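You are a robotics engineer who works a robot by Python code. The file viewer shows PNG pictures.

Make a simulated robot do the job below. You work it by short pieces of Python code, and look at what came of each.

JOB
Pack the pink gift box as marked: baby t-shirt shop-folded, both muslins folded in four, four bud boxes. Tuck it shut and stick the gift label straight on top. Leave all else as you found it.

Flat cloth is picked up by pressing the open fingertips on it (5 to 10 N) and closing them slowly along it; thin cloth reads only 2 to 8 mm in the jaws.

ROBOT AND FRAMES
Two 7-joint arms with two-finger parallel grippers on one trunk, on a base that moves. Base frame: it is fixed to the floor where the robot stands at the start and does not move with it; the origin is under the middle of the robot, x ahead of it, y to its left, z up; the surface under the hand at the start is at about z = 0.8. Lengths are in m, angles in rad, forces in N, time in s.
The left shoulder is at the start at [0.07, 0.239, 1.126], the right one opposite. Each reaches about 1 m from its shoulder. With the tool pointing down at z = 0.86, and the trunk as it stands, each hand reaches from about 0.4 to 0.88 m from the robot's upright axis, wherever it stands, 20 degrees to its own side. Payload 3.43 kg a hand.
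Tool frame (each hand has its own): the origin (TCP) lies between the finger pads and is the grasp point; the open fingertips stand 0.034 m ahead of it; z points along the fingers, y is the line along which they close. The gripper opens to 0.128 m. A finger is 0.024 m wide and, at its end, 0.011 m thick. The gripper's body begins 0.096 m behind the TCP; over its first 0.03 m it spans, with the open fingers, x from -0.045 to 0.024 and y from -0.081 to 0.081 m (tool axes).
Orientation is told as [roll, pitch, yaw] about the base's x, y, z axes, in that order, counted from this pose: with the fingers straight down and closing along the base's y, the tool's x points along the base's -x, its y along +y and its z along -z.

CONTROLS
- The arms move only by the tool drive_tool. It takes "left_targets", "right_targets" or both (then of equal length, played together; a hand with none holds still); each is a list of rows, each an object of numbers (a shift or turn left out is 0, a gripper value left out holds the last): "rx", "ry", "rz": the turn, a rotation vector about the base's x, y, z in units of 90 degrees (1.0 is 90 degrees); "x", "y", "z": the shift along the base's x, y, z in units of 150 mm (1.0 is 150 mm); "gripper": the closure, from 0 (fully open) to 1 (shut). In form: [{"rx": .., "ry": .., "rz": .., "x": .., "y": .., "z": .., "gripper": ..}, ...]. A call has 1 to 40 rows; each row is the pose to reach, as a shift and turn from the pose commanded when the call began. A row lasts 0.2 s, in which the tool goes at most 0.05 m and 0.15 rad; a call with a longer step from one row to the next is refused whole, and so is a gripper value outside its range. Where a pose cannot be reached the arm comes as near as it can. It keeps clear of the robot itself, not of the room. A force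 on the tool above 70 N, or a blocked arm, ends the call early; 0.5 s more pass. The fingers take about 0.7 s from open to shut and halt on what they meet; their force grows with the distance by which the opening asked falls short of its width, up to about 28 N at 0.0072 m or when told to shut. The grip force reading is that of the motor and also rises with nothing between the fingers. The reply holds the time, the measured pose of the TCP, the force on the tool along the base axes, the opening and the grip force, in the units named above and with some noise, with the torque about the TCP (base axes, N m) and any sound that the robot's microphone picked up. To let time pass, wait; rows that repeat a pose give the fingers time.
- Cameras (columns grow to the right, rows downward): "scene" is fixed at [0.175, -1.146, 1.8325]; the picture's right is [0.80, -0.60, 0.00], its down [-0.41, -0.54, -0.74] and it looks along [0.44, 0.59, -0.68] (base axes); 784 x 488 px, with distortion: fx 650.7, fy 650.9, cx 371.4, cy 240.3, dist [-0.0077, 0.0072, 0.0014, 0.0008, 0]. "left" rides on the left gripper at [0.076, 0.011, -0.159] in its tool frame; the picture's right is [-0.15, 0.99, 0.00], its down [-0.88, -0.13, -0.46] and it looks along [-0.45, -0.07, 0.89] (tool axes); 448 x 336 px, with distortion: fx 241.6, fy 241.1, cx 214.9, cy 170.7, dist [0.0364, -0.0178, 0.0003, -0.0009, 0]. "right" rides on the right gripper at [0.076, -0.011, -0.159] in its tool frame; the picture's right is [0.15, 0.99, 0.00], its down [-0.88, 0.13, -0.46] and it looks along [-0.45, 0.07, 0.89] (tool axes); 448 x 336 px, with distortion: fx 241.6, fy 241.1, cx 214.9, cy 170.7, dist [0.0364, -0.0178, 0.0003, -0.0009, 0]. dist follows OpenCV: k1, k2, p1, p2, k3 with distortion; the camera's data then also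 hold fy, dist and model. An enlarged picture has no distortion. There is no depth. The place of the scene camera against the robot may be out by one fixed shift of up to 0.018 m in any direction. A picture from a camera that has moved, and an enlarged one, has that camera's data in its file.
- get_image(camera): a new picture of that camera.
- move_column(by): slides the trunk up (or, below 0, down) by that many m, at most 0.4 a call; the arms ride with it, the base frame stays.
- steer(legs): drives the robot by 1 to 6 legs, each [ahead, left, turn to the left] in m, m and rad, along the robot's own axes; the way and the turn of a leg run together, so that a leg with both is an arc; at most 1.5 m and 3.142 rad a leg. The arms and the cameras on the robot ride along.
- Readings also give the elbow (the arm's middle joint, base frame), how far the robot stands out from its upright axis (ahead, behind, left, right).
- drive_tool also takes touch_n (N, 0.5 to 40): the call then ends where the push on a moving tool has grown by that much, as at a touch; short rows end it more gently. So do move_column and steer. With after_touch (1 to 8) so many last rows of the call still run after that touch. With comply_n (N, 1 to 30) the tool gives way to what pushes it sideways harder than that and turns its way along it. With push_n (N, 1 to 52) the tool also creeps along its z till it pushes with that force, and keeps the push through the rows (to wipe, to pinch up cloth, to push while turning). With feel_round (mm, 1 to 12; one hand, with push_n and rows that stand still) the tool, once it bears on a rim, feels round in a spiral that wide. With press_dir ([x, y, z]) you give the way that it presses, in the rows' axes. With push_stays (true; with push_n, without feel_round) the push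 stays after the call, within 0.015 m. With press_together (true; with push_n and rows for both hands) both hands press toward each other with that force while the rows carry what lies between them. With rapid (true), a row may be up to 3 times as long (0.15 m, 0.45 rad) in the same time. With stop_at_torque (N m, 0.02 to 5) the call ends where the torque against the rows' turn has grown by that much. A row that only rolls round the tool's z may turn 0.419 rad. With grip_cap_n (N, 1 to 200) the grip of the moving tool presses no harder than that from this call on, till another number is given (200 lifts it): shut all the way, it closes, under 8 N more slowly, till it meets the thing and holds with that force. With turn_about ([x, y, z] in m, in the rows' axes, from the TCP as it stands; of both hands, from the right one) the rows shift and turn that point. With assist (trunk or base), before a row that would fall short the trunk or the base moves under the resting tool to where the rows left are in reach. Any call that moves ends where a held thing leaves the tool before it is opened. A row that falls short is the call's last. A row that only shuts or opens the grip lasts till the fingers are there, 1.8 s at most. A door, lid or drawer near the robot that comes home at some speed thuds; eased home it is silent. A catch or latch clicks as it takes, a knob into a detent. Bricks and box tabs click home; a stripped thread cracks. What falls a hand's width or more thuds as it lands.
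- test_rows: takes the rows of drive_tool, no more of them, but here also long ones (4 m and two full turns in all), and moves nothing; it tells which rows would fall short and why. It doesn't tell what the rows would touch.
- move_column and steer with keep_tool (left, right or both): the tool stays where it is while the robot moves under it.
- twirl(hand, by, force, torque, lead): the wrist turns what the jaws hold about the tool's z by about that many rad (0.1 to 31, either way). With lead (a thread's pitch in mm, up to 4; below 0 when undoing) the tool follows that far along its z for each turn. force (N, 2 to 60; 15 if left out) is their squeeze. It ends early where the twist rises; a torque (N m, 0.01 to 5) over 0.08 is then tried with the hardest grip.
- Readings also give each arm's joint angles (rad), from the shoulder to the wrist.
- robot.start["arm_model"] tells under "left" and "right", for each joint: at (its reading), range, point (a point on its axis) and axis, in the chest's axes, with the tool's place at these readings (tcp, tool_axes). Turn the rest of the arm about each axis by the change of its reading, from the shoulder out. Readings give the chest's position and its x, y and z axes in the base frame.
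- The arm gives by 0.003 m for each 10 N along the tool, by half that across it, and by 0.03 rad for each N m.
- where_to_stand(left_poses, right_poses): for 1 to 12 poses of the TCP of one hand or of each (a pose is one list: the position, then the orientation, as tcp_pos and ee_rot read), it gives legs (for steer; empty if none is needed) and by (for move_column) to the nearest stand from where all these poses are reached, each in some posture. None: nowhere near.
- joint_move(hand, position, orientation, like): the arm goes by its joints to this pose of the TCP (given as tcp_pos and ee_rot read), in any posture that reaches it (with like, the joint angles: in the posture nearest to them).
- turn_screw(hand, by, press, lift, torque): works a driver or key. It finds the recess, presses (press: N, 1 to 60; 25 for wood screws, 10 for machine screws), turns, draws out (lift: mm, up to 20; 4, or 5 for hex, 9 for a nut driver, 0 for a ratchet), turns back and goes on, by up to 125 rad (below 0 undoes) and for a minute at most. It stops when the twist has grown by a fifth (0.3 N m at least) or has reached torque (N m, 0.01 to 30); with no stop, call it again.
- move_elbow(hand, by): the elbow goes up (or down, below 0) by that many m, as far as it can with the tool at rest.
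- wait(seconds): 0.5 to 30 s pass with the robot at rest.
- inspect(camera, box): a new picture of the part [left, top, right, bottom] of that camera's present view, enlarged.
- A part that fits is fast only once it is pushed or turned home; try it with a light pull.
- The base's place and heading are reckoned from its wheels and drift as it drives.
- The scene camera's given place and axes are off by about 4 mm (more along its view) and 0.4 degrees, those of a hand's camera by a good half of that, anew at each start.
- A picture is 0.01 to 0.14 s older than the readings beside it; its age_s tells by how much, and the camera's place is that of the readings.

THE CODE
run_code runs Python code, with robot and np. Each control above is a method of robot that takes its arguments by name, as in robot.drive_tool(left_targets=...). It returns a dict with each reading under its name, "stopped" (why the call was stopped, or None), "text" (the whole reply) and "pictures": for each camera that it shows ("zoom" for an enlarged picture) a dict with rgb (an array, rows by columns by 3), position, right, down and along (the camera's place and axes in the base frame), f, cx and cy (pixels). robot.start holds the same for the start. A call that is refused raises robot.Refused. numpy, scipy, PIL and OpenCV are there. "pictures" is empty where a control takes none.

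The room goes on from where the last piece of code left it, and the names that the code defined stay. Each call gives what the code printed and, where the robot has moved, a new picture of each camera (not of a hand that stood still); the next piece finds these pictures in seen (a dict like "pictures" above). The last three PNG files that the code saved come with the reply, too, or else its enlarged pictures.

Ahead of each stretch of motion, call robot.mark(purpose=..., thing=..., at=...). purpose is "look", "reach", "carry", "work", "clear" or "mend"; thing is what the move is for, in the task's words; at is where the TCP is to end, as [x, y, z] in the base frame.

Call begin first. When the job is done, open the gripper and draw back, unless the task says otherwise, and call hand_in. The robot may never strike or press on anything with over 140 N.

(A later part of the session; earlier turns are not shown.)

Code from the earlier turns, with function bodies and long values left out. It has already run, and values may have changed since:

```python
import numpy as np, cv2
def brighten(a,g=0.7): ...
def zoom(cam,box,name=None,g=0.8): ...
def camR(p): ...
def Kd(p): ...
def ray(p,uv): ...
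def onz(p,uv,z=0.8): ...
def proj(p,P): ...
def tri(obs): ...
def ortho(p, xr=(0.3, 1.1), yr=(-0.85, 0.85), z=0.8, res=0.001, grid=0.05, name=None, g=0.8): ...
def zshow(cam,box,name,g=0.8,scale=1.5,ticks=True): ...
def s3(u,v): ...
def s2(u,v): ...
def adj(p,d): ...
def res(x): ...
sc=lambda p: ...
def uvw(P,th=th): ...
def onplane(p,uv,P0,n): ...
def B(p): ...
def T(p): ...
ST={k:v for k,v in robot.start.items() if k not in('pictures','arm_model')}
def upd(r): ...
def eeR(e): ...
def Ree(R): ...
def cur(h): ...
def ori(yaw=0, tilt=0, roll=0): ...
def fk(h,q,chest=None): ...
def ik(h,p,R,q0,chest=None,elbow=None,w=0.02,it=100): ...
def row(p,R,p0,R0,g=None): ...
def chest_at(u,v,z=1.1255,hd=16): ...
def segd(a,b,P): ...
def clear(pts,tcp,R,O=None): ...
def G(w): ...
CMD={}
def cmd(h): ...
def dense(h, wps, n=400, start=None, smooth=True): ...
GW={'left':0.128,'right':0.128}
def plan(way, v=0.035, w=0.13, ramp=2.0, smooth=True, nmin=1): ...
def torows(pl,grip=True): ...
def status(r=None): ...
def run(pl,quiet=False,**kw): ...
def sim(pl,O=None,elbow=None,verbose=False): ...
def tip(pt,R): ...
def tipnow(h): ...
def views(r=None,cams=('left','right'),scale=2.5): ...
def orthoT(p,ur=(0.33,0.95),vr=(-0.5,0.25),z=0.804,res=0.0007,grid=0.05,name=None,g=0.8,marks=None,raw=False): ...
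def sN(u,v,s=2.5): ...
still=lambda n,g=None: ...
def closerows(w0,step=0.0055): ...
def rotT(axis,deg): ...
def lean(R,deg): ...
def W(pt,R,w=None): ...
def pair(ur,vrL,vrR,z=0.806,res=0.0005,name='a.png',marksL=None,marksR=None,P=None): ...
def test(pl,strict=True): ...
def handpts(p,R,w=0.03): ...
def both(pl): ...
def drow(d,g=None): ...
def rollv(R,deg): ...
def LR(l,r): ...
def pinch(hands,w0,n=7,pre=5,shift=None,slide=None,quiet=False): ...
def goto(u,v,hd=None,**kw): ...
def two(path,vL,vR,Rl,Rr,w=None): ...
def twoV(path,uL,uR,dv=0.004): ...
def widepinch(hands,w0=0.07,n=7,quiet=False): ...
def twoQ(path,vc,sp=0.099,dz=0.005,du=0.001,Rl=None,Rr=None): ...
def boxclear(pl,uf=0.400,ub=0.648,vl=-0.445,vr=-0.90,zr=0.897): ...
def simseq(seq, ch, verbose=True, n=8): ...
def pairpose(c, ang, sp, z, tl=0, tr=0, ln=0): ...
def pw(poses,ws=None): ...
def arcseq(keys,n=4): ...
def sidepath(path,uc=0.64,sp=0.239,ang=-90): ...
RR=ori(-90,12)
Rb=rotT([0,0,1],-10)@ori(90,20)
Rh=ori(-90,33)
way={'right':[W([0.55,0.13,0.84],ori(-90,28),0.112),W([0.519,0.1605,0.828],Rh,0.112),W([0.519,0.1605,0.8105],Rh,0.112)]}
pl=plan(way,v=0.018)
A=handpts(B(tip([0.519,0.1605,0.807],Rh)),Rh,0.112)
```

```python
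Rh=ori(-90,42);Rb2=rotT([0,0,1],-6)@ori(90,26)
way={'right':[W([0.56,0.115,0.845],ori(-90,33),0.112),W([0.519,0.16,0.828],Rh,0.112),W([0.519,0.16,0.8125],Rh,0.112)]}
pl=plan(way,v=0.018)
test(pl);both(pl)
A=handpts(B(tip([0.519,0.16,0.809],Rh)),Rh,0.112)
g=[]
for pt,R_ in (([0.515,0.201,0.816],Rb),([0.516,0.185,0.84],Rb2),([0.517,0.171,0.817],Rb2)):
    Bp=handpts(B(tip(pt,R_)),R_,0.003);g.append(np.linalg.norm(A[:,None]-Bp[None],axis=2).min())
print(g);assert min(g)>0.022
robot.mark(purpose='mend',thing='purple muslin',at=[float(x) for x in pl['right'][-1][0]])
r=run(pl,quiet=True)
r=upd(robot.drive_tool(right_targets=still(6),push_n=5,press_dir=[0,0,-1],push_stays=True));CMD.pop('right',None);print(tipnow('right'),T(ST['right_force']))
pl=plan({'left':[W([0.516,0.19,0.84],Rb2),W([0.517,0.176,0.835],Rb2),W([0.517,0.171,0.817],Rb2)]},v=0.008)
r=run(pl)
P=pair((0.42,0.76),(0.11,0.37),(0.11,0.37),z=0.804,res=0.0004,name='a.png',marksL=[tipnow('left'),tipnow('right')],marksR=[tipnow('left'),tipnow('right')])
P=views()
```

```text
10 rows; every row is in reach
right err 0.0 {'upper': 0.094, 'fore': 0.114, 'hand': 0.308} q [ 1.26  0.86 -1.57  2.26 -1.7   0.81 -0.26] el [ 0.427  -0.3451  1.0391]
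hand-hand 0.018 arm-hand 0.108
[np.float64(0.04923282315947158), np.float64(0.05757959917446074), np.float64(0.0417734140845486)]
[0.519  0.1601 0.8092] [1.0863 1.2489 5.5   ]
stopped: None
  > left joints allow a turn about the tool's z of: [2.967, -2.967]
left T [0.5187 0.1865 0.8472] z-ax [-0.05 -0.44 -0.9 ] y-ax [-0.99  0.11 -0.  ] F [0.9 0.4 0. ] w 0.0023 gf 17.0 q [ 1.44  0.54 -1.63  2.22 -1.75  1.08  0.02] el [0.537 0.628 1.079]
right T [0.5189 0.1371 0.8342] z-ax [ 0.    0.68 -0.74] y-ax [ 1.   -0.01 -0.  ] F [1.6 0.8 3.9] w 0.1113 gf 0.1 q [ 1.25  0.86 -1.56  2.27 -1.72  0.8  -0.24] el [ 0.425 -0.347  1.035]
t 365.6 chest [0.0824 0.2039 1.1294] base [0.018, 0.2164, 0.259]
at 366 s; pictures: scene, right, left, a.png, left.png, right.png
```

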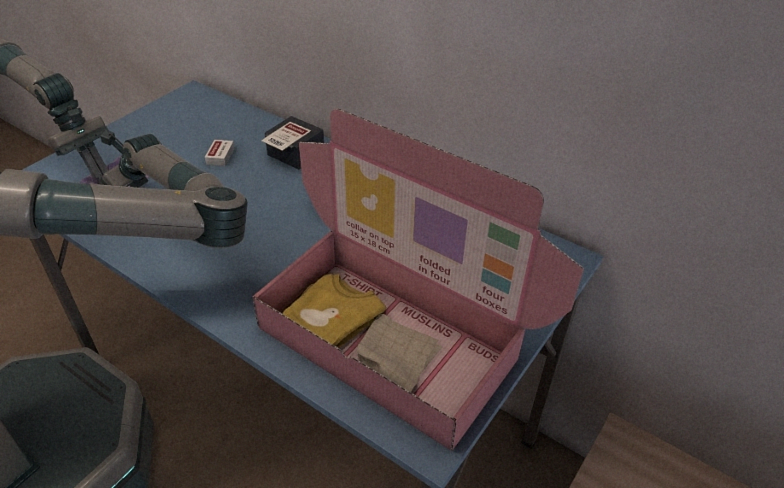

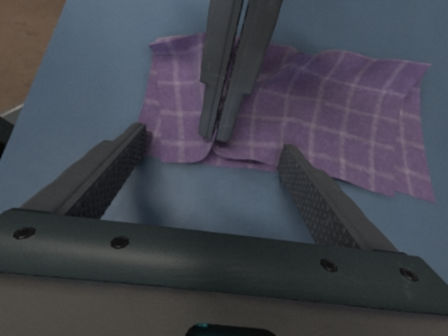

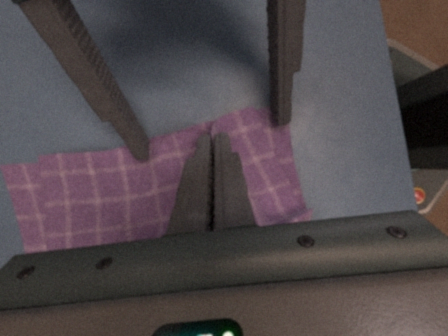

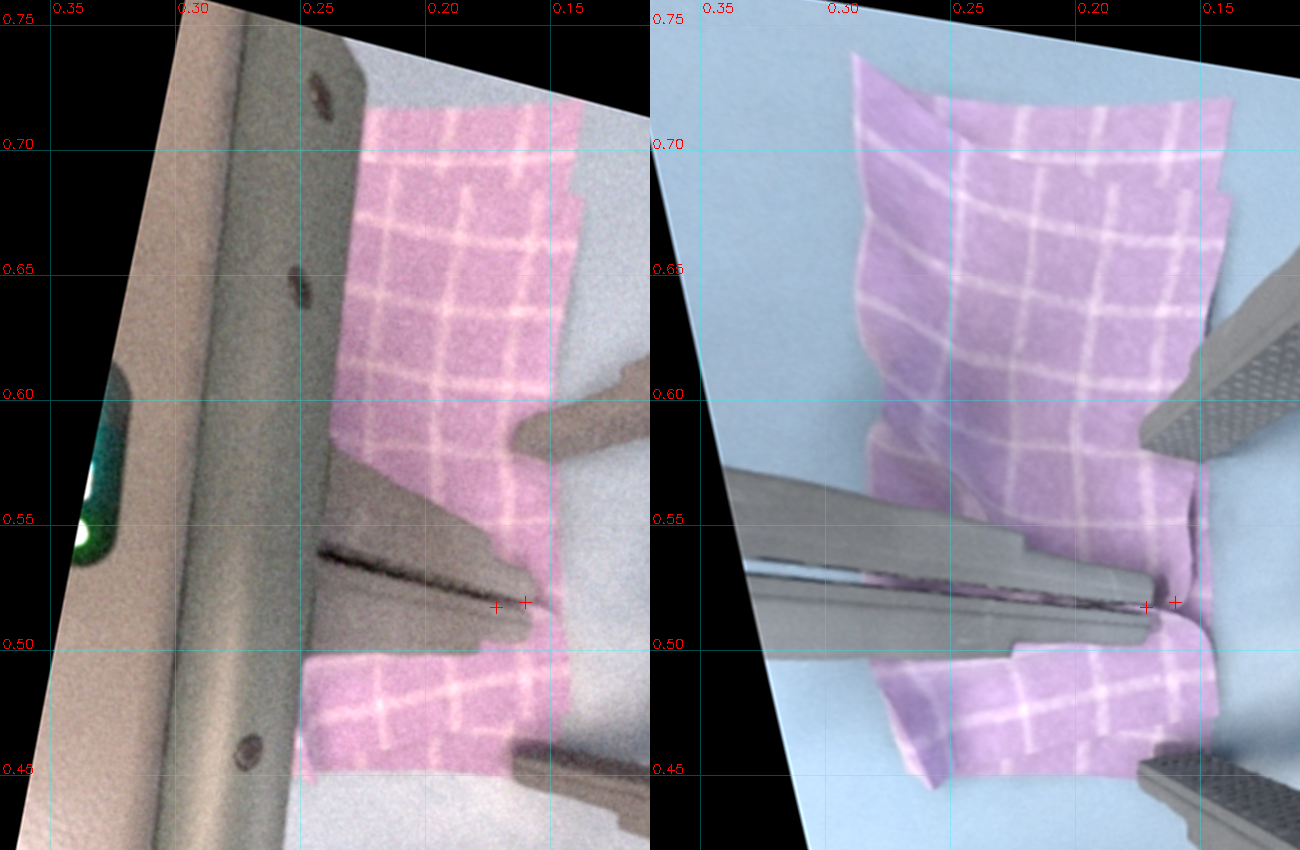

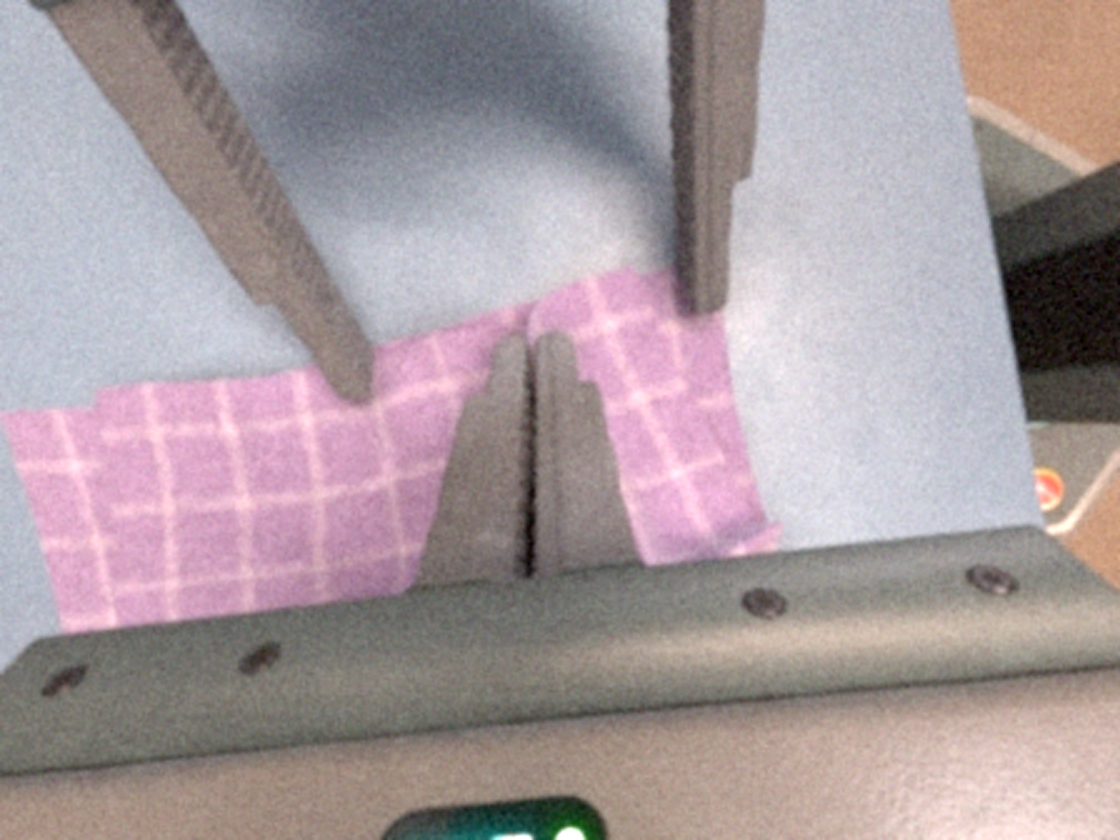

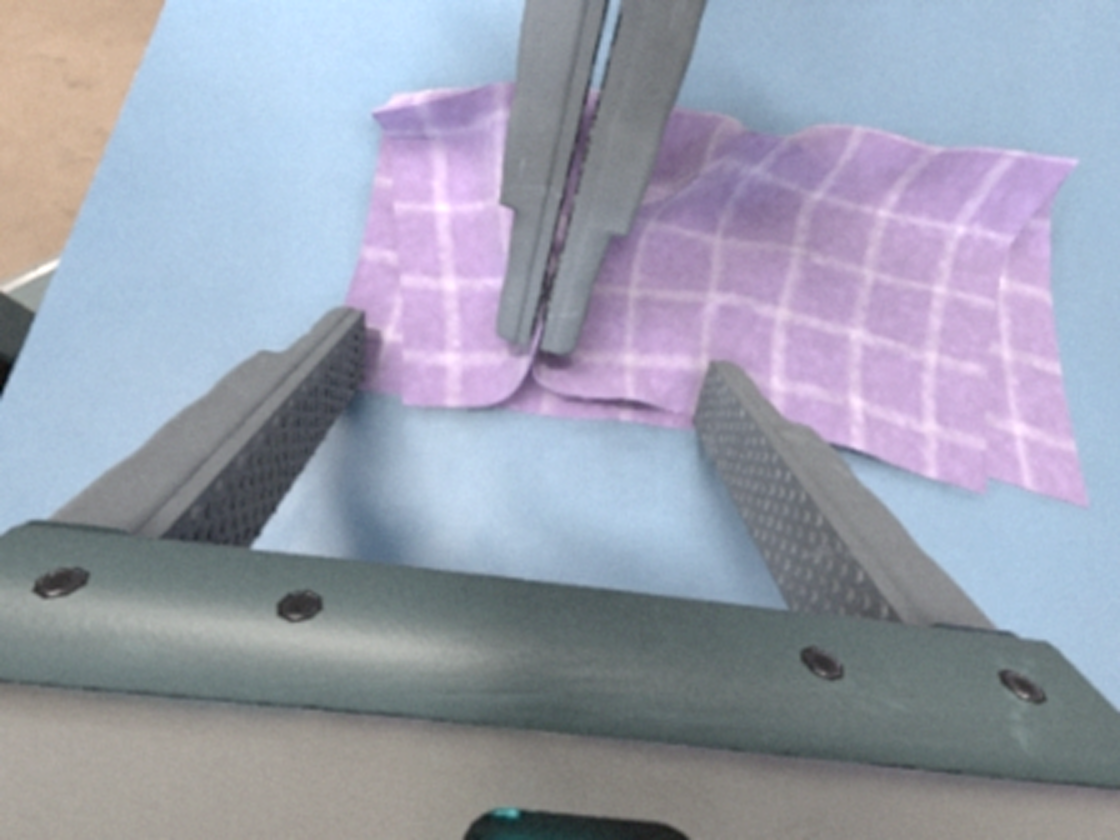

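```python
robot.mark(purpose='mend',thing='purple muslin',at=[float(x) for x in B(tip([0.524,0.171,0.808],Rb2))])
Rb3=ori(90,26)
pl=plan({'left':[W([0.517,0.171,0.8105],Rb3)]},v=0.005)
r=run(pl,quiet=True)
n=10
L=still(3)+[drow([0.007*(i+1)/n,0,0],G(0.006+(0.066-0.006)*(i+1)/n)) for i in range(n)]
r=upd(robot.drive_tool(left_targets=L+L[-1:],push_n=4,press_dir=[0,0,-1]));CMD.pop('left',None);GW['left']=0.066;status(r)
P=pair((0.42,0.76),(0.11,0.37),(0.11,0.37),z=0.804,res=0.0004,name='a.png',marksL=[tipnow('left'),tipnow('right')],marksR=[tipnow('left'),tipnow('right')])
P=views(cams=('right',))
```

```text
stopped: None
  > left joints allow a turn about the tool's z of: [4.014, -2.967]
left T [0.5239 0.1859 0.8374] z-ax [-0.01 -0.45 -0.89] y-ax [-1.    0.01  0.  ] F [-1.3 -0.8  4. ] w 0.0658 gf 0.1 q [ 1.43  0.55 -1.65  2.22 -1.83  1.07  0.14] el [0.536 0.629 1.072]
right T [0.519  0.1371 0.8342] z-ax [ 0.    0.68 -0.74] y-ax [ 1.   -0.01 -0.  ] F [1.6 1.1 4.1] w 0.1113 gf 0.1 q [ 1.25  0.86 -1.56  2.27 -1.72  0.8  -0.24] el [ 0.425 -0.347  1.035]
t 375.2 chest [0.0818 0.2039 1.1295] base [0.018, 0.2164, 0.259]
at 375 s; pictures: scene, left, a.png, right.png
```

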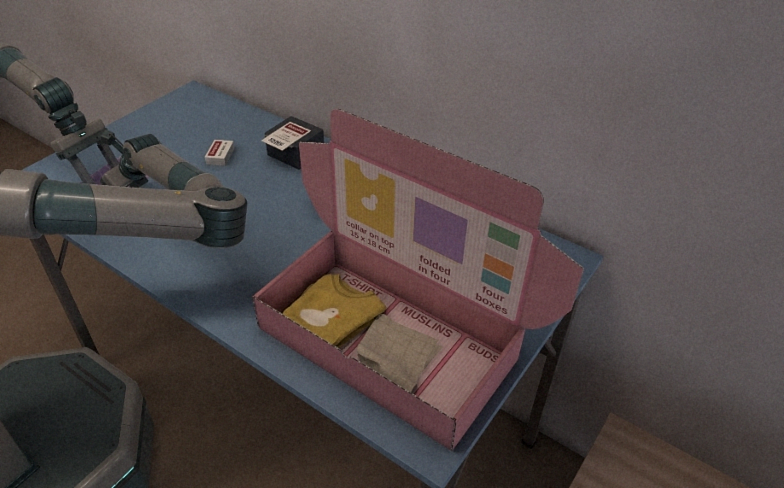

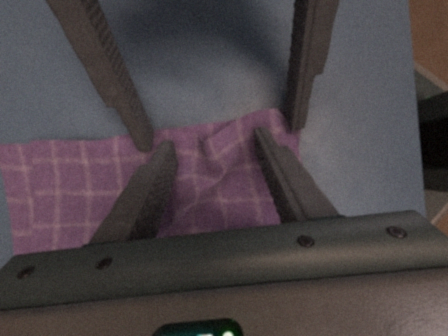

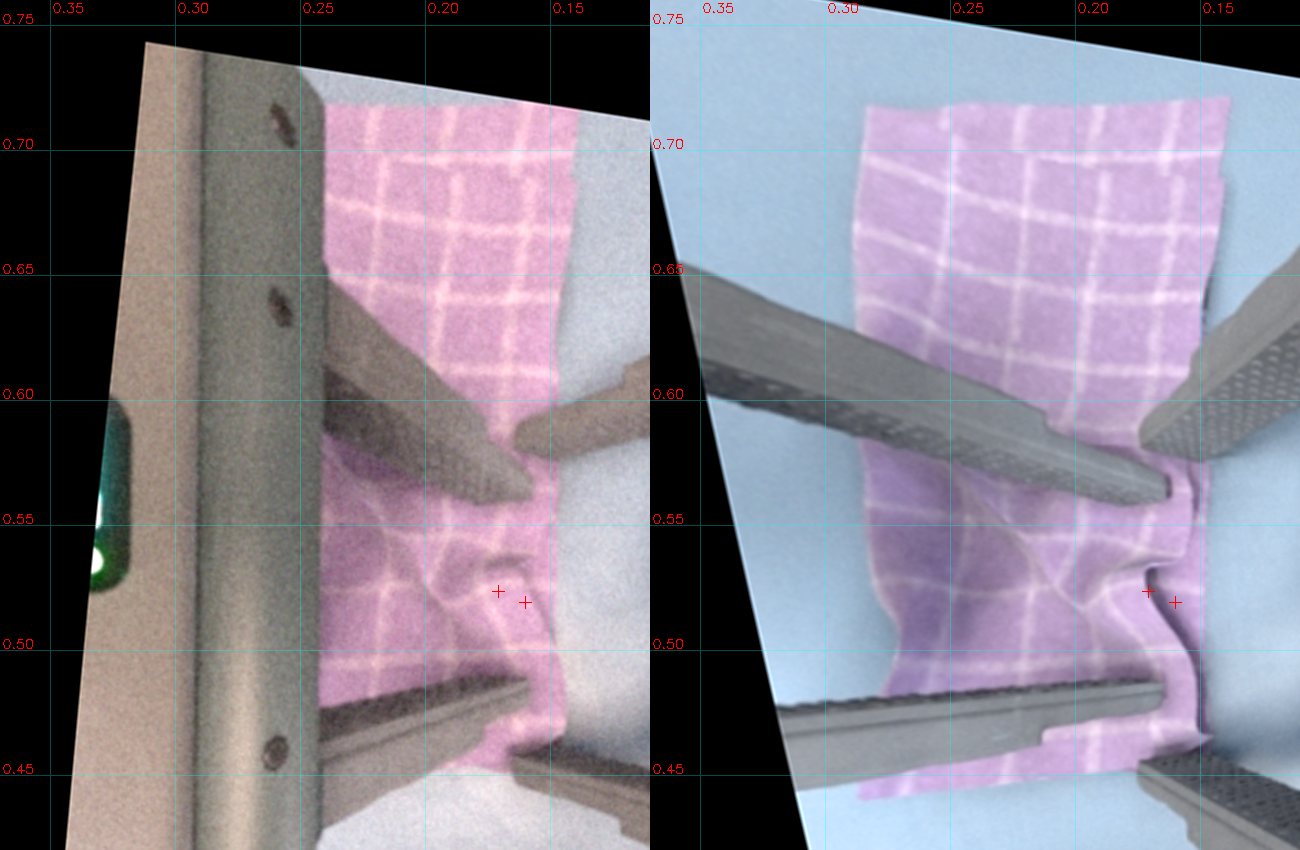

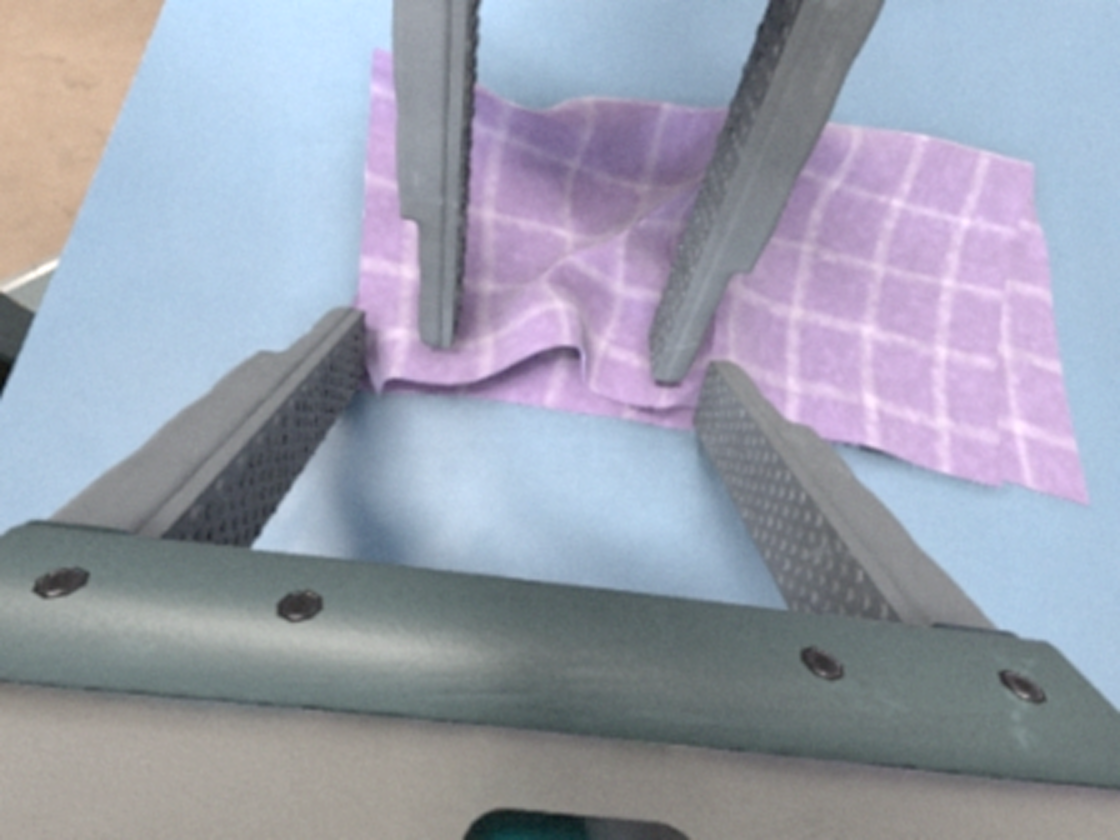

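```python
s0={'left':([0.53,0.19,0.845],ori(90,26)),'right':([0.519,0.135,0.84],ori(-90,38))}
keys=[(0.55,0.19,-10,0.13,0.875,22,24,0),(0.575,0.235,-45,0.20,0.885,10,10,0),(0.583,0.268,-80,0.232,0.875,2,2,0),(0.584,0.275,-90,0.235,0.865,0,0,0)]
seq=[s0]+arcseq(keys,3)
way={h:[W(s[h][0],s[h][1],w) for s,w in zip(seq,np.linspace(GW[h],0.036,len(seq)))] for h in ['left','right']}
pl=plan(way,v=0.03,w=0.13)
test(pl);both(pl)
robot.mark(purpose='mend',thing='purple muslin',at=[float(x) for x in pl['left'][-1][0]])
r=run(pl)
P=pair((0.42,0.76),(0.11,0.35),(0.11,0.35),z=0.804,res=0.0004,name='a.png',marksL=[tipnow('left'),tipnow('right')],marksR=[tipnow('left'),tipnow('right')])
ps=zshow('scene',[50,120,200,225],'s.png')
```

```text
18 rows; every row is in reach
left err 0.0 {'upper': 0.863, 'fore': 0.611, 'hand': 0.573} q [ 1.63  0.42 -1.64  1.64 -1.52  1.52 -1.91] el [0.5584 0.581  1.1504]
right err 0.0 {'upper': 0.094, 'fore': 0.114, 'hand': 0.316} q [ 1.63  0.08 -1.61  2.08 -1.54  1.52  1.98] el [ 0.5711 -0.0461  1.1527]
hand-hand 0.007 arm-hand 0.074
stopped: None
  > left joints allow a turn about the tool's z of: [1.047, -4.887]
  > right joints allow a turn about the tool's z of: [1.047, -4.887]
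left T [0.702  0.2755 0.8973] z-ax [ 0.01 -0.   -1.  ] y-ax [-0.  1. -0.] F [-0.1 -0.1 -0.2] w 0.0361 gf 0.0 q [ 1.62  0.44 -1.62  1.66 -1.54  1.53 -1.89] el [0.559 0.585 1.148]
right T [0.4667 0.2757 0.8965] z-ax [-0.01  0.   -1.  ] y-ax [ 0.01 -1.   -0.  ] F [0.9 0.5 0.6] w 0.0363 gf 0.1 q [ 1.62  0.08 -1.6   2.1  -1.54  1.52  2.  ] el [ 0.573 -0.045  1.15 ]
t 380.1 chest [0.0834 0.205  1.129 ] base [0.018, 0.2164, 0.259]
at 380 s; pictures: scene, right, left, a.png, s.png
```

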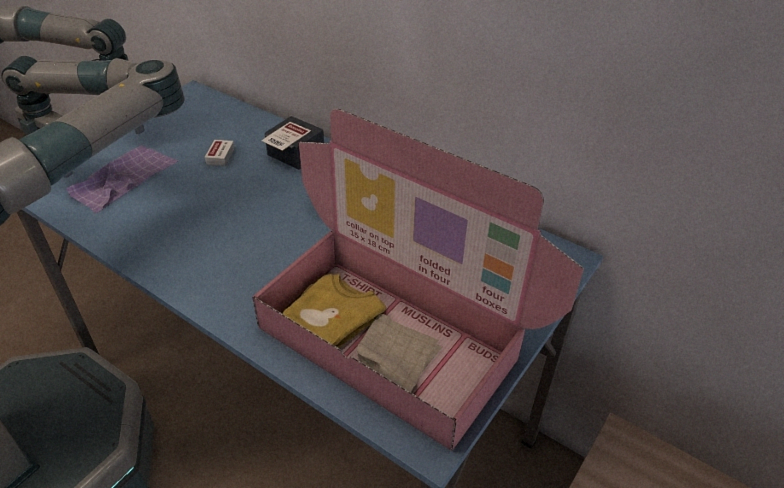

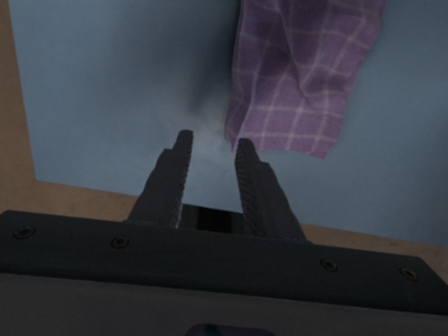

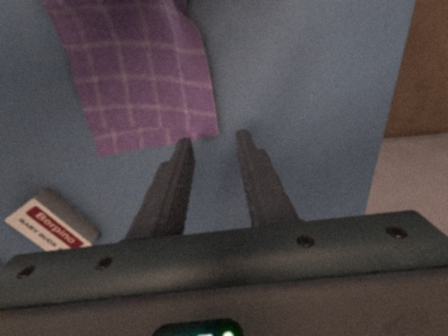

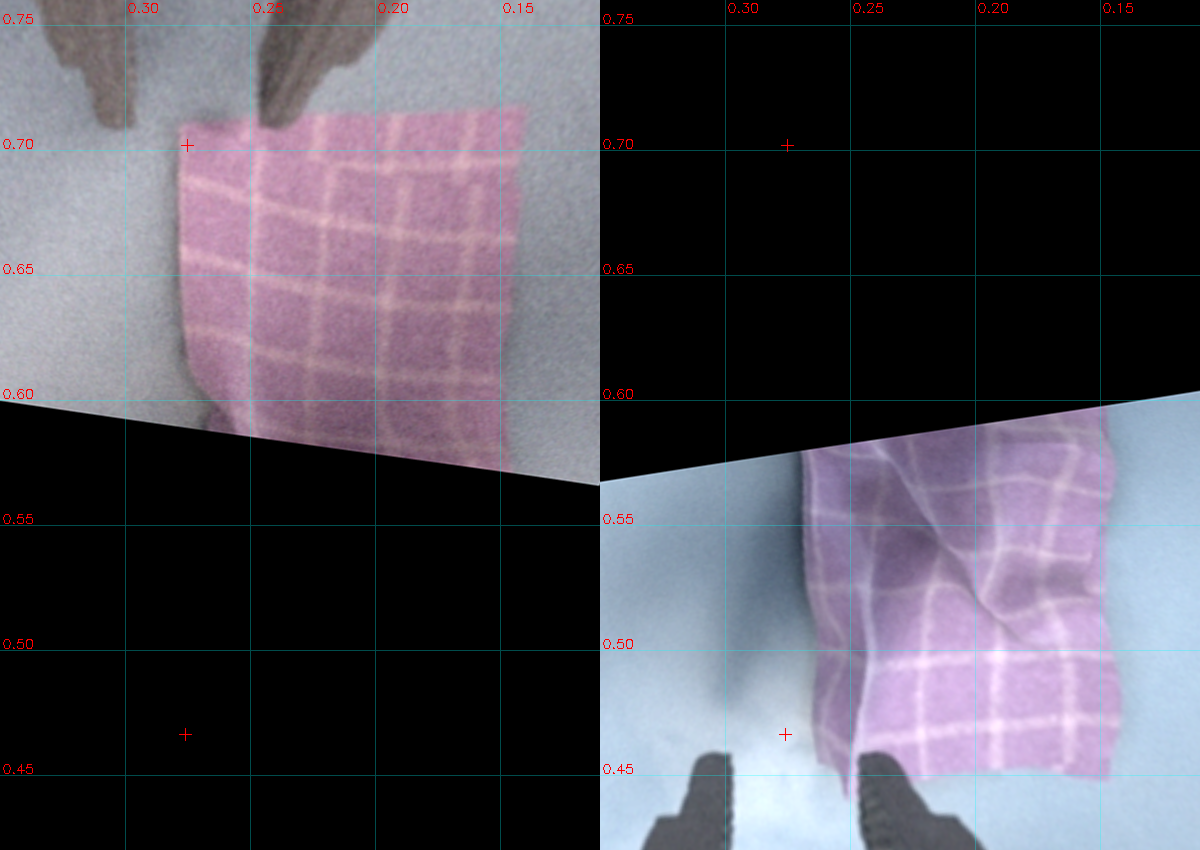

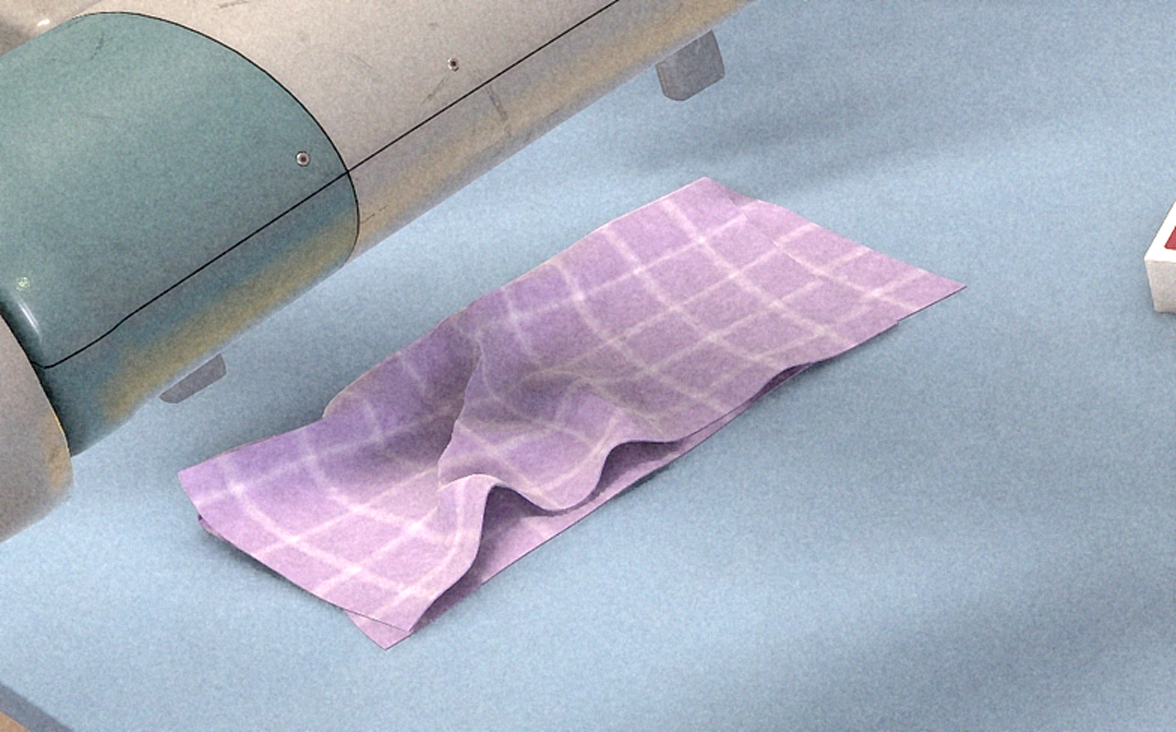

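```python
RA=pairpose((0,0),-90,0.2,0.8)
RLa,RRa=RA['left'][1],RA['right'][1]
pl=plan({'left':[W([0.692,0.2675,0.835],RLa,0.038),W([0.692,0.2675,0.8065],RLa,0.038)],'right':[W([0.469,0.2575,0.845],RRa,0.038),W([0.469,0.2575,0.8065],RRa,0.038)]},v=0.016)
test(pl)
robot.mark(purpose='mend',thing='purple muslin',at=[float(x) for x in pl['left'][-1][0]])
r=run(pl,quiet=True)
r=pinch(['left','right'],0.038,n=6,pre=4)
P=pair((0.42,0.76),(0.11,0.35),(0.11,0.35),z=0.804,res=0.0004,name='a.png',marksL=[tipnow('left'),tipnow('right')],marksR=[tipnow('left'),tipnow('right')])
ps=zshow('scene',[50,120,200,225],'s.png')
```

```text
7 rows; every row is in reach
stopped: None
  > left joints allow a turn about the tool's z of: [1.047, -4.887]
  > right joints allow a turn about the tool's z of: [1.047, -4.887]
left T [0.6924 0.268  0.8358] z-ax [ 0.01 -0.01 -1.  ] y-ax [-0.    1.   -0.01] F [ 0.1 -0.1  6.1] w 0.0023 gf 11.7 q [ 1.53  0.43 -1.67  1.68 -1.63  1.44 -1.86] el [0.56  0.581 1.114]
right T [0.4691 0.2592 0.8358] z-ax [-0.01 -0.   -1.  ] y-ax [ 0. -1.  0.] F [1.2 0.1 5.7] w 0.0117 gf 27.8 q [ 1.53  0.11 -1.72  2.1  -1.67  1.46  1.98] el [ 0.572 -0.059  1.113]
t 389.8 chest [0.0827 0.2049 1.1339] base [0.018, 0.2164, 0.259]
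[(array([0.6927, 0.2677, 0.8018]), 0.0023, 11.7), (array([0.4689, 0.2591, 0.8018]), 0.0117, 27.8)]
at 390 s; pictures: scene, right, left, a.png, s.png
```

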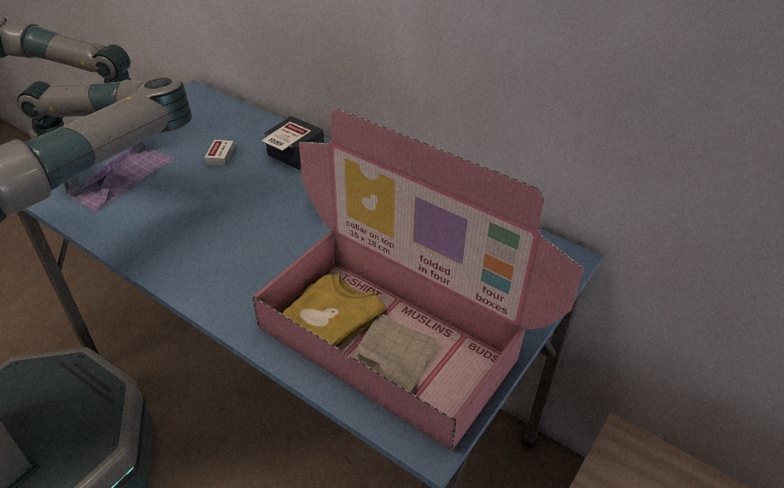

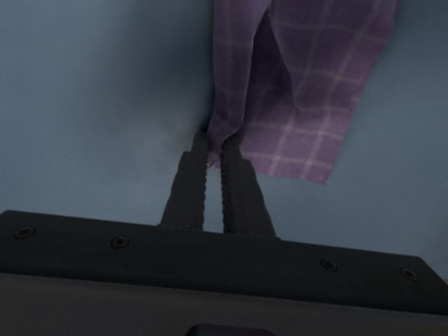

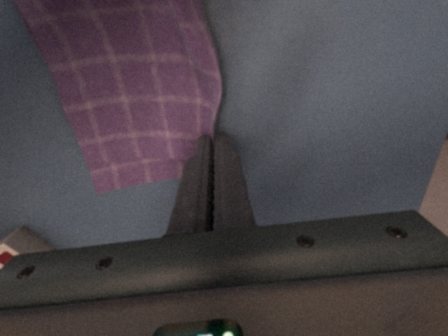

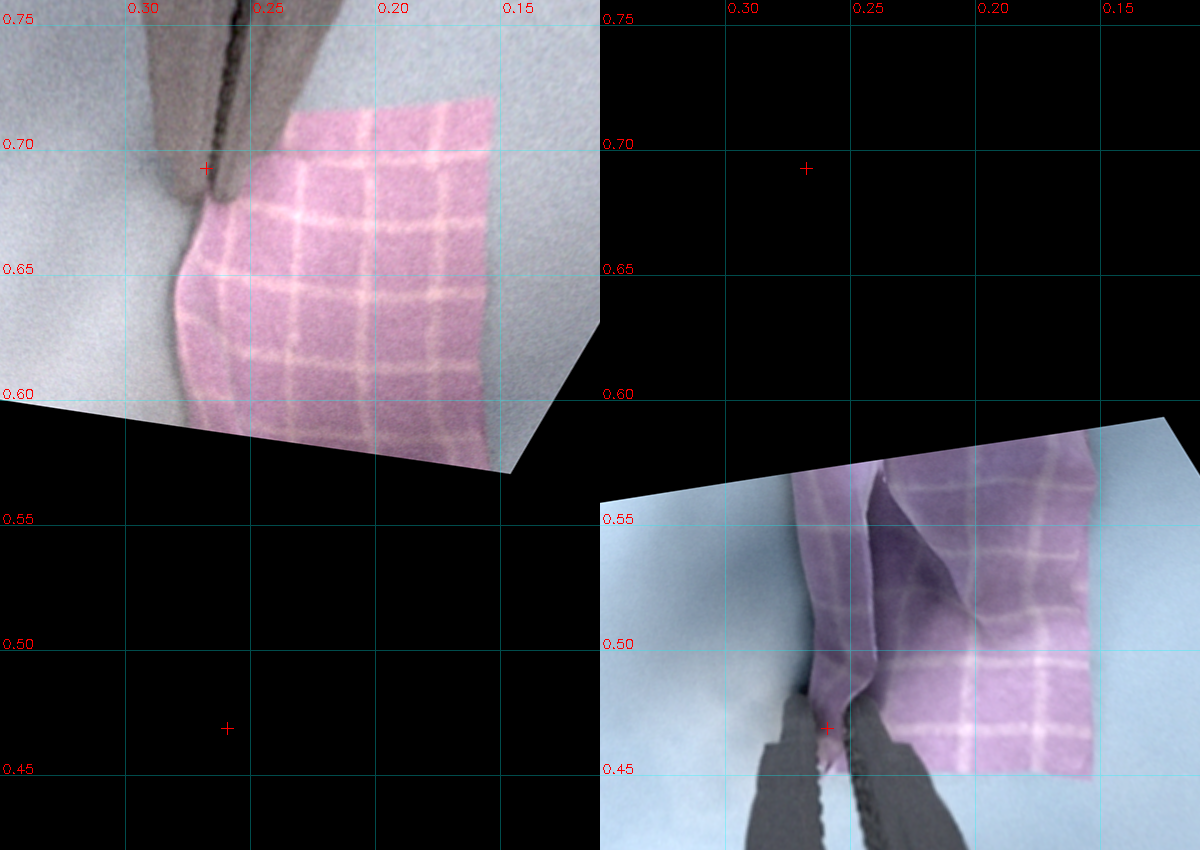

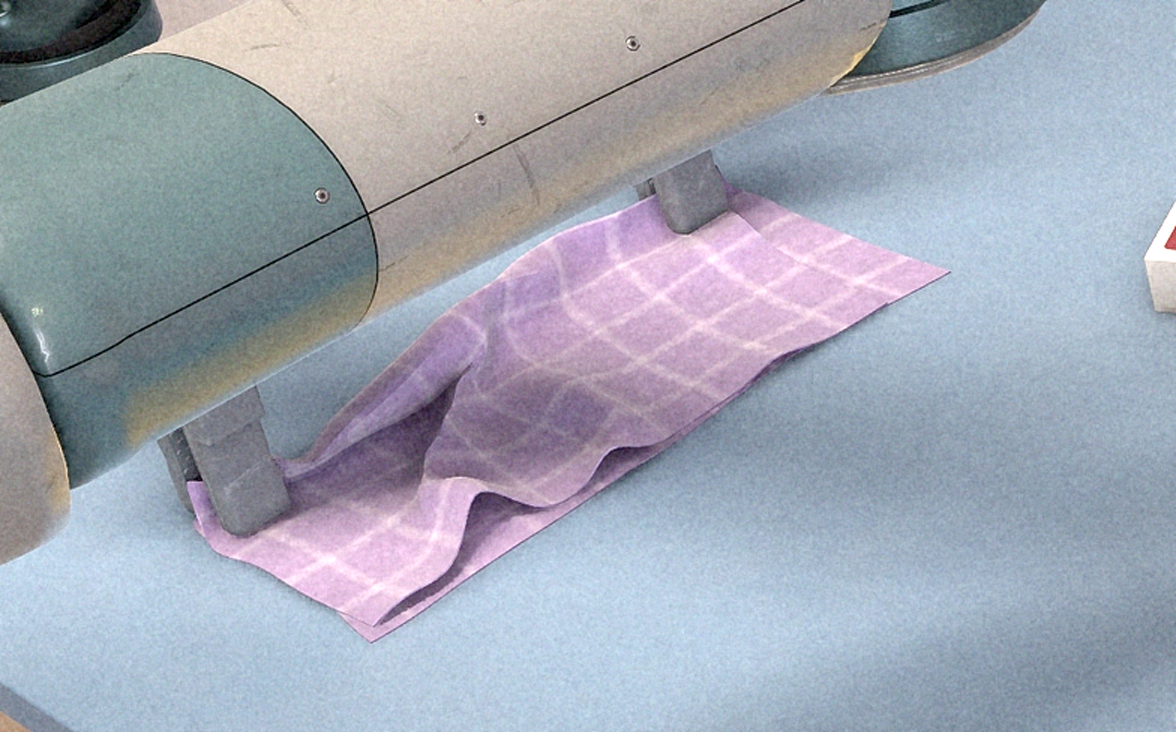

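```python
def LRw(pl_,pr_,ln=0,w=None):
    s=pairpose((0,0),-90,0.2,0.8,0,0,ln)
    return (W(pl_,s['left'][1],w),W(pr_,s['right'][1],w))
wp=[LRw([0.694,0.267,0.822],[0.468,0.26,0.82]),LRw([0.698,0.245,0.90],[0.465,0.243,0.89]),LRw([0.703,0.19,0.955],[0.468,0.19,0.945])]
pl=plan({'left':[a for a,b in wp],'right':[b for a,b in wp]},v=0.016)
test(pl)
robot.mark(purpose='mend',thing='purple muslin',at=[float(x) for x in pl['left'][-1][0]])
r=run(pl)
P=views()
ps=zshow('scene',[50,80,210,210],'s.png')
```

```text
14 rows; every row is in reach
stopped: None
  > left joints allow a turn about the tool's z of: [1.047, -5.236]
  > right joints allow a turn about the tool's z of: [1.047, -4.887]
left T [0.703  0.1895 0.9869] z-ax [-0.    0.01 -1.  ] y-ax [-0.    1.    0.01] F [-0.3  0.3 -0.5] w 0.0023 gf 11.5 q [ 1.72  0.24 -1.55  1.5  -1.43  1.64 -1.85] el [0.573 0.501 1.199]
right T [0.4683 0.1885 0.9771] z-ax [ 0.  0. -1.] y-ax [-0.01 -1.   -0.  ] F [ 1.6  0.1 -0.3] w 0.0115 gf 27.3 q [ 1.74  0.29 -1.48  2.25 -1.37  1.58  1.95] el [ 0.555 -0.137  1.206]
t 393.4 chest [0.0835 0.2042 1.1339] base [0.018, 0.2164, 0.259]
at 395 s; pictures: scene, right, left, left.png, right.png, s.png
```

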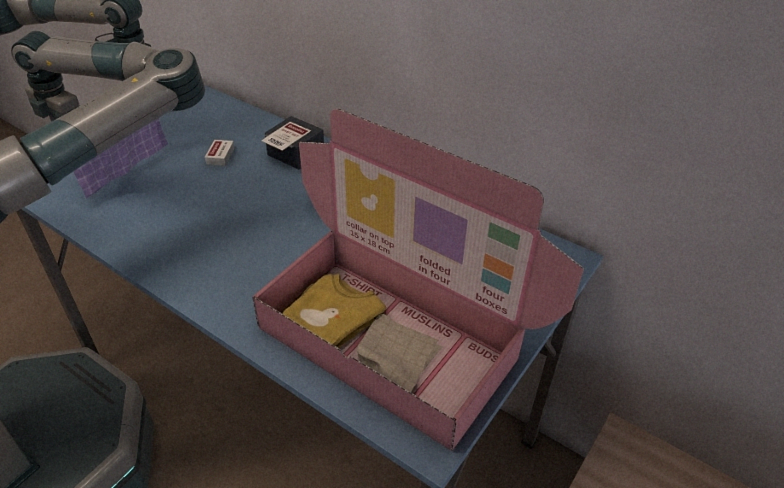

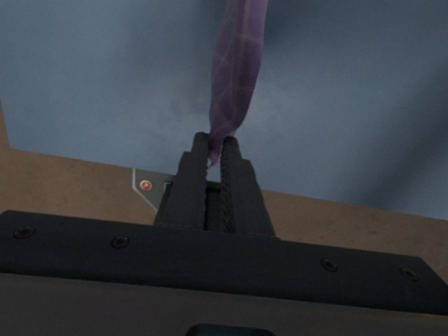

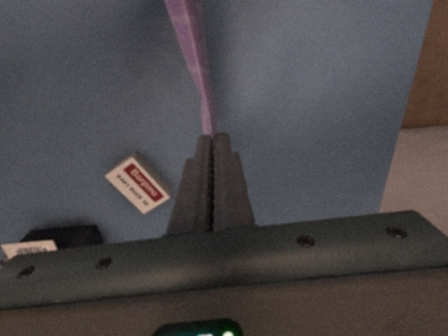

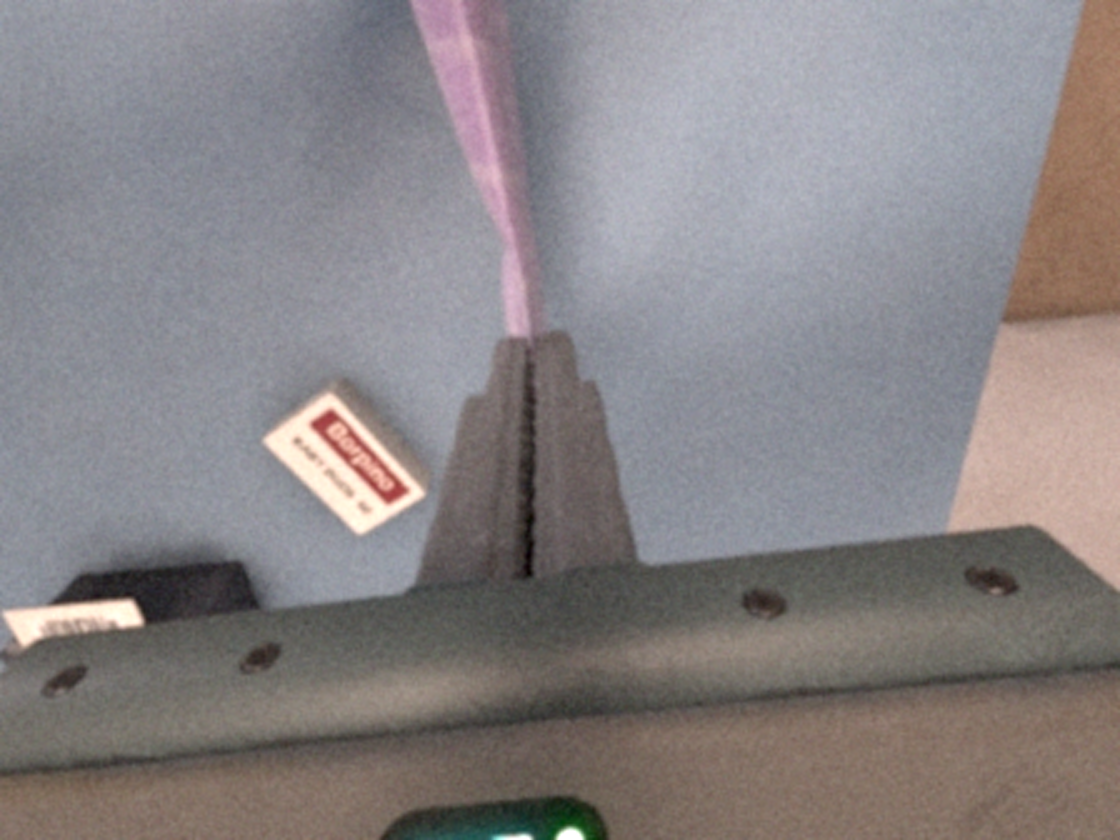

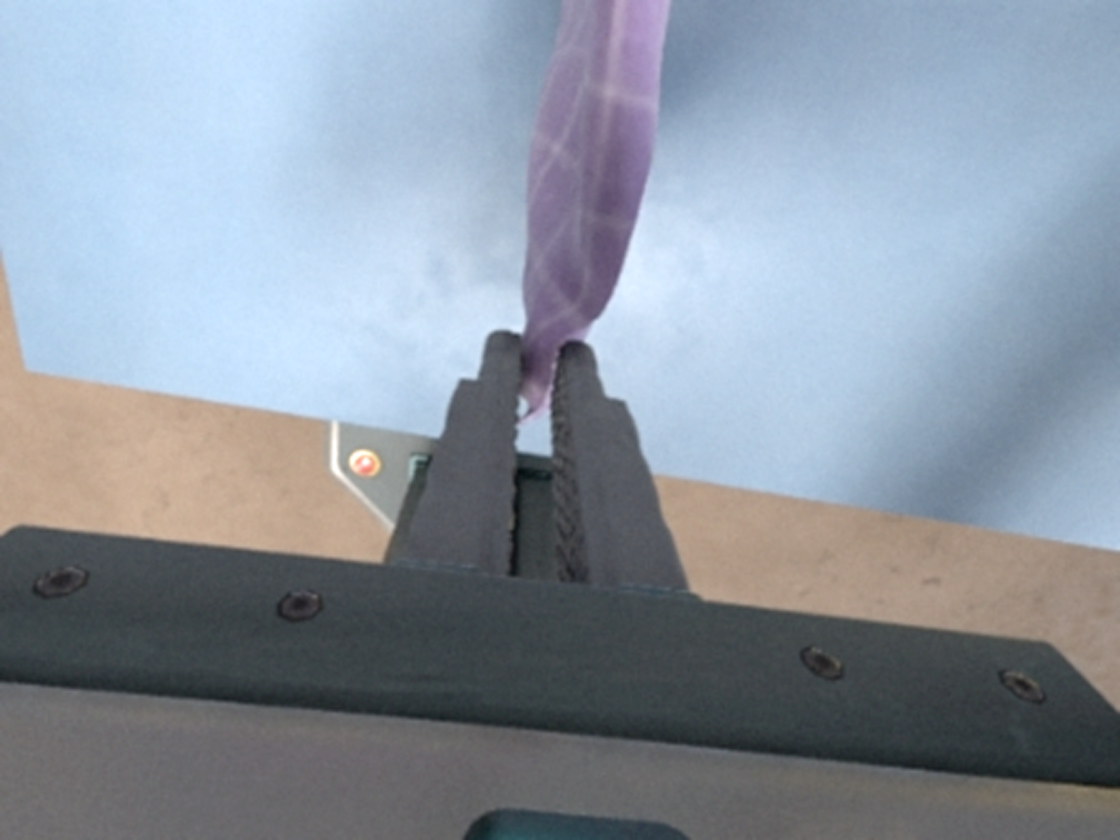

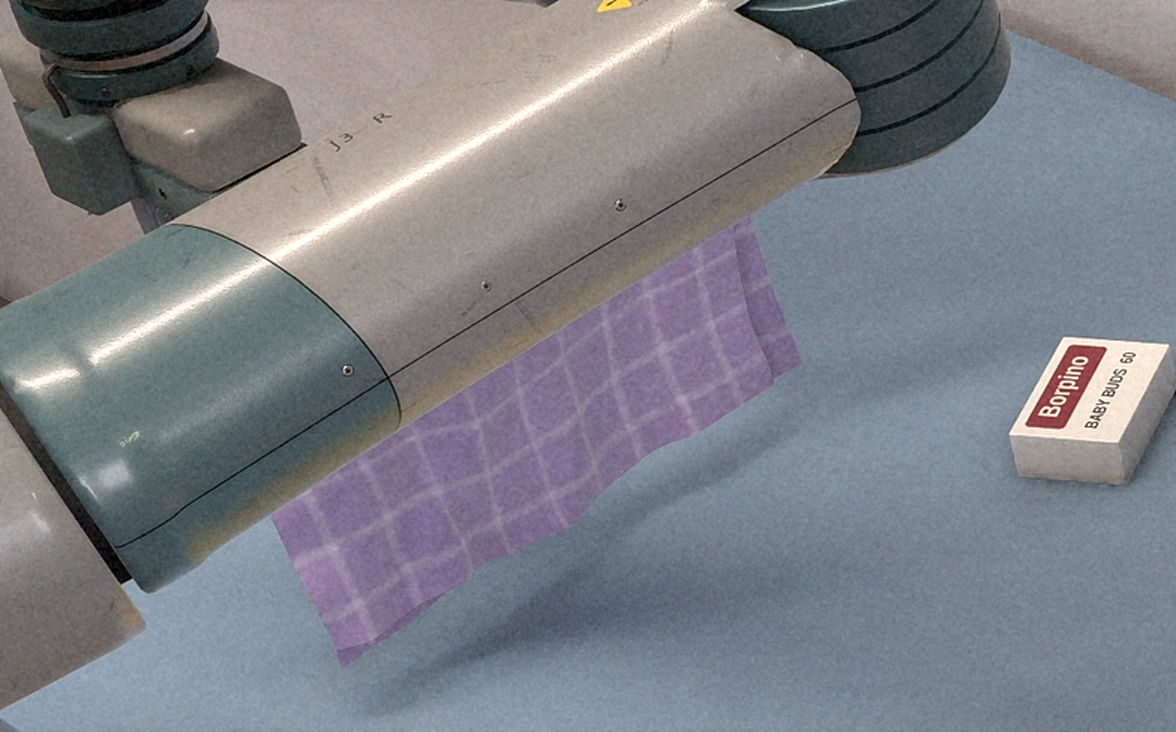

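```python
def side2(path,uL,uR,dvL=0.008,dzL=0.006):
    wp=[]
    for p in path:
        f=np.clip((p[1]-0.815)/0.1,0,1)
        wp.append(LRw([uL,p[0]+dvL*(1-f),p[1]+0.01*f],[uR,p[0],p[1]],p[2],p[3] if len(p)>3 else None))
    return {'left':[a for a,b in wp],'right':[b for a,b in wp]}
path=[(0.125,0.94,12),(0.102,0.922,20),(0.118,0.89,28),(0.155,0.857,35),(0.195,0.828,41),(0.225,0.815,44)]
pl=plan(side2(path,0.712,0.476),v=0.014,w=0.08)
test(pl);both(pl)
robot.mark(purpose='mend',thing='purple muslin',at=[float(x) for x in pl['left'][-1][0]])
r=run(pl,quiet=True)
GW['left']=0.003;GW['right']=0.011
path=[(0.228,0.819,44,0.022),(0.248,0.819,44,0.022),(0.268,0.822,43,0.022),(0.278,0.86,30,0.03),(0.245,0.90,10,0.05)]
pl=plan(side2(path,0.712,0.476),v=0.015,w=0.09)
test(pl)
robot.mark(purpose='clear',thing='purple muslin',at=[float(x) for x in pl['left'][-1][0]])
r=run(pl)
P=pair((0.42,0.78),(0.06,0.32),(0.06,0.32),z=0.803,res=0.0005,name='a.png')
ps=zshow('scene',[60,120,210,225],'s.png')
```

```text
23 rows; every row is in reach
left err 0.0001 {'upper': 0.802, 'fore': 0.526, 'hand': 0.486} q [ 1.18  0.67 -1.31  1.64 -1.37  1.   -2.33] el [0.4911 0.6766 1.0063]
right err 0.0001 {'upper': 0.19, 'fore': 0.21, 'hand': 0.499} q [ 1.58 -0.28 -1.92  1.65 -1.34  1.94  1.91] el [0.55   0.1043 1.1271]
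hand-hand 0.040 arm-hand 0.075
14 rows; every row is in reach
stopped: None
  > left joints allow a turn about the tool's z of: [1.047, -4.887]
  > right joints allow a turn about the tool's z of: [1.396, -4.887]
left T [0.712  0.252  0.9392] z-ax [-0.   -0.17 -0.99] y-ax [-0.    0.99 -0.17] F [ 0.3  0.  -0.2] w 0.0492 gf 0.0 q [ 1.59  0.45 -1.48  1.63 -1.49  1.51 -1.94] el [0.557 0.591 1.143]
right T [0.4763 0.2497 0.9307] z-ax [-0.   -0.17 -0.99] y-ax [ 0.   -0.99  0.17] F [ 1.2  0.6 -0.2] w 0.0497 gf 0.0 q [ 1.83  0.04 -1.73  2.04 -1.34  1.48  1.93] el [ 0.56  -0.028  1.241]
t 404.0 chest [0.0836 0.2051 1.1341] base [0.018, 0.2164, 0.259]
at 404 s; pictures: scene, right, left, a.png, s.png
```

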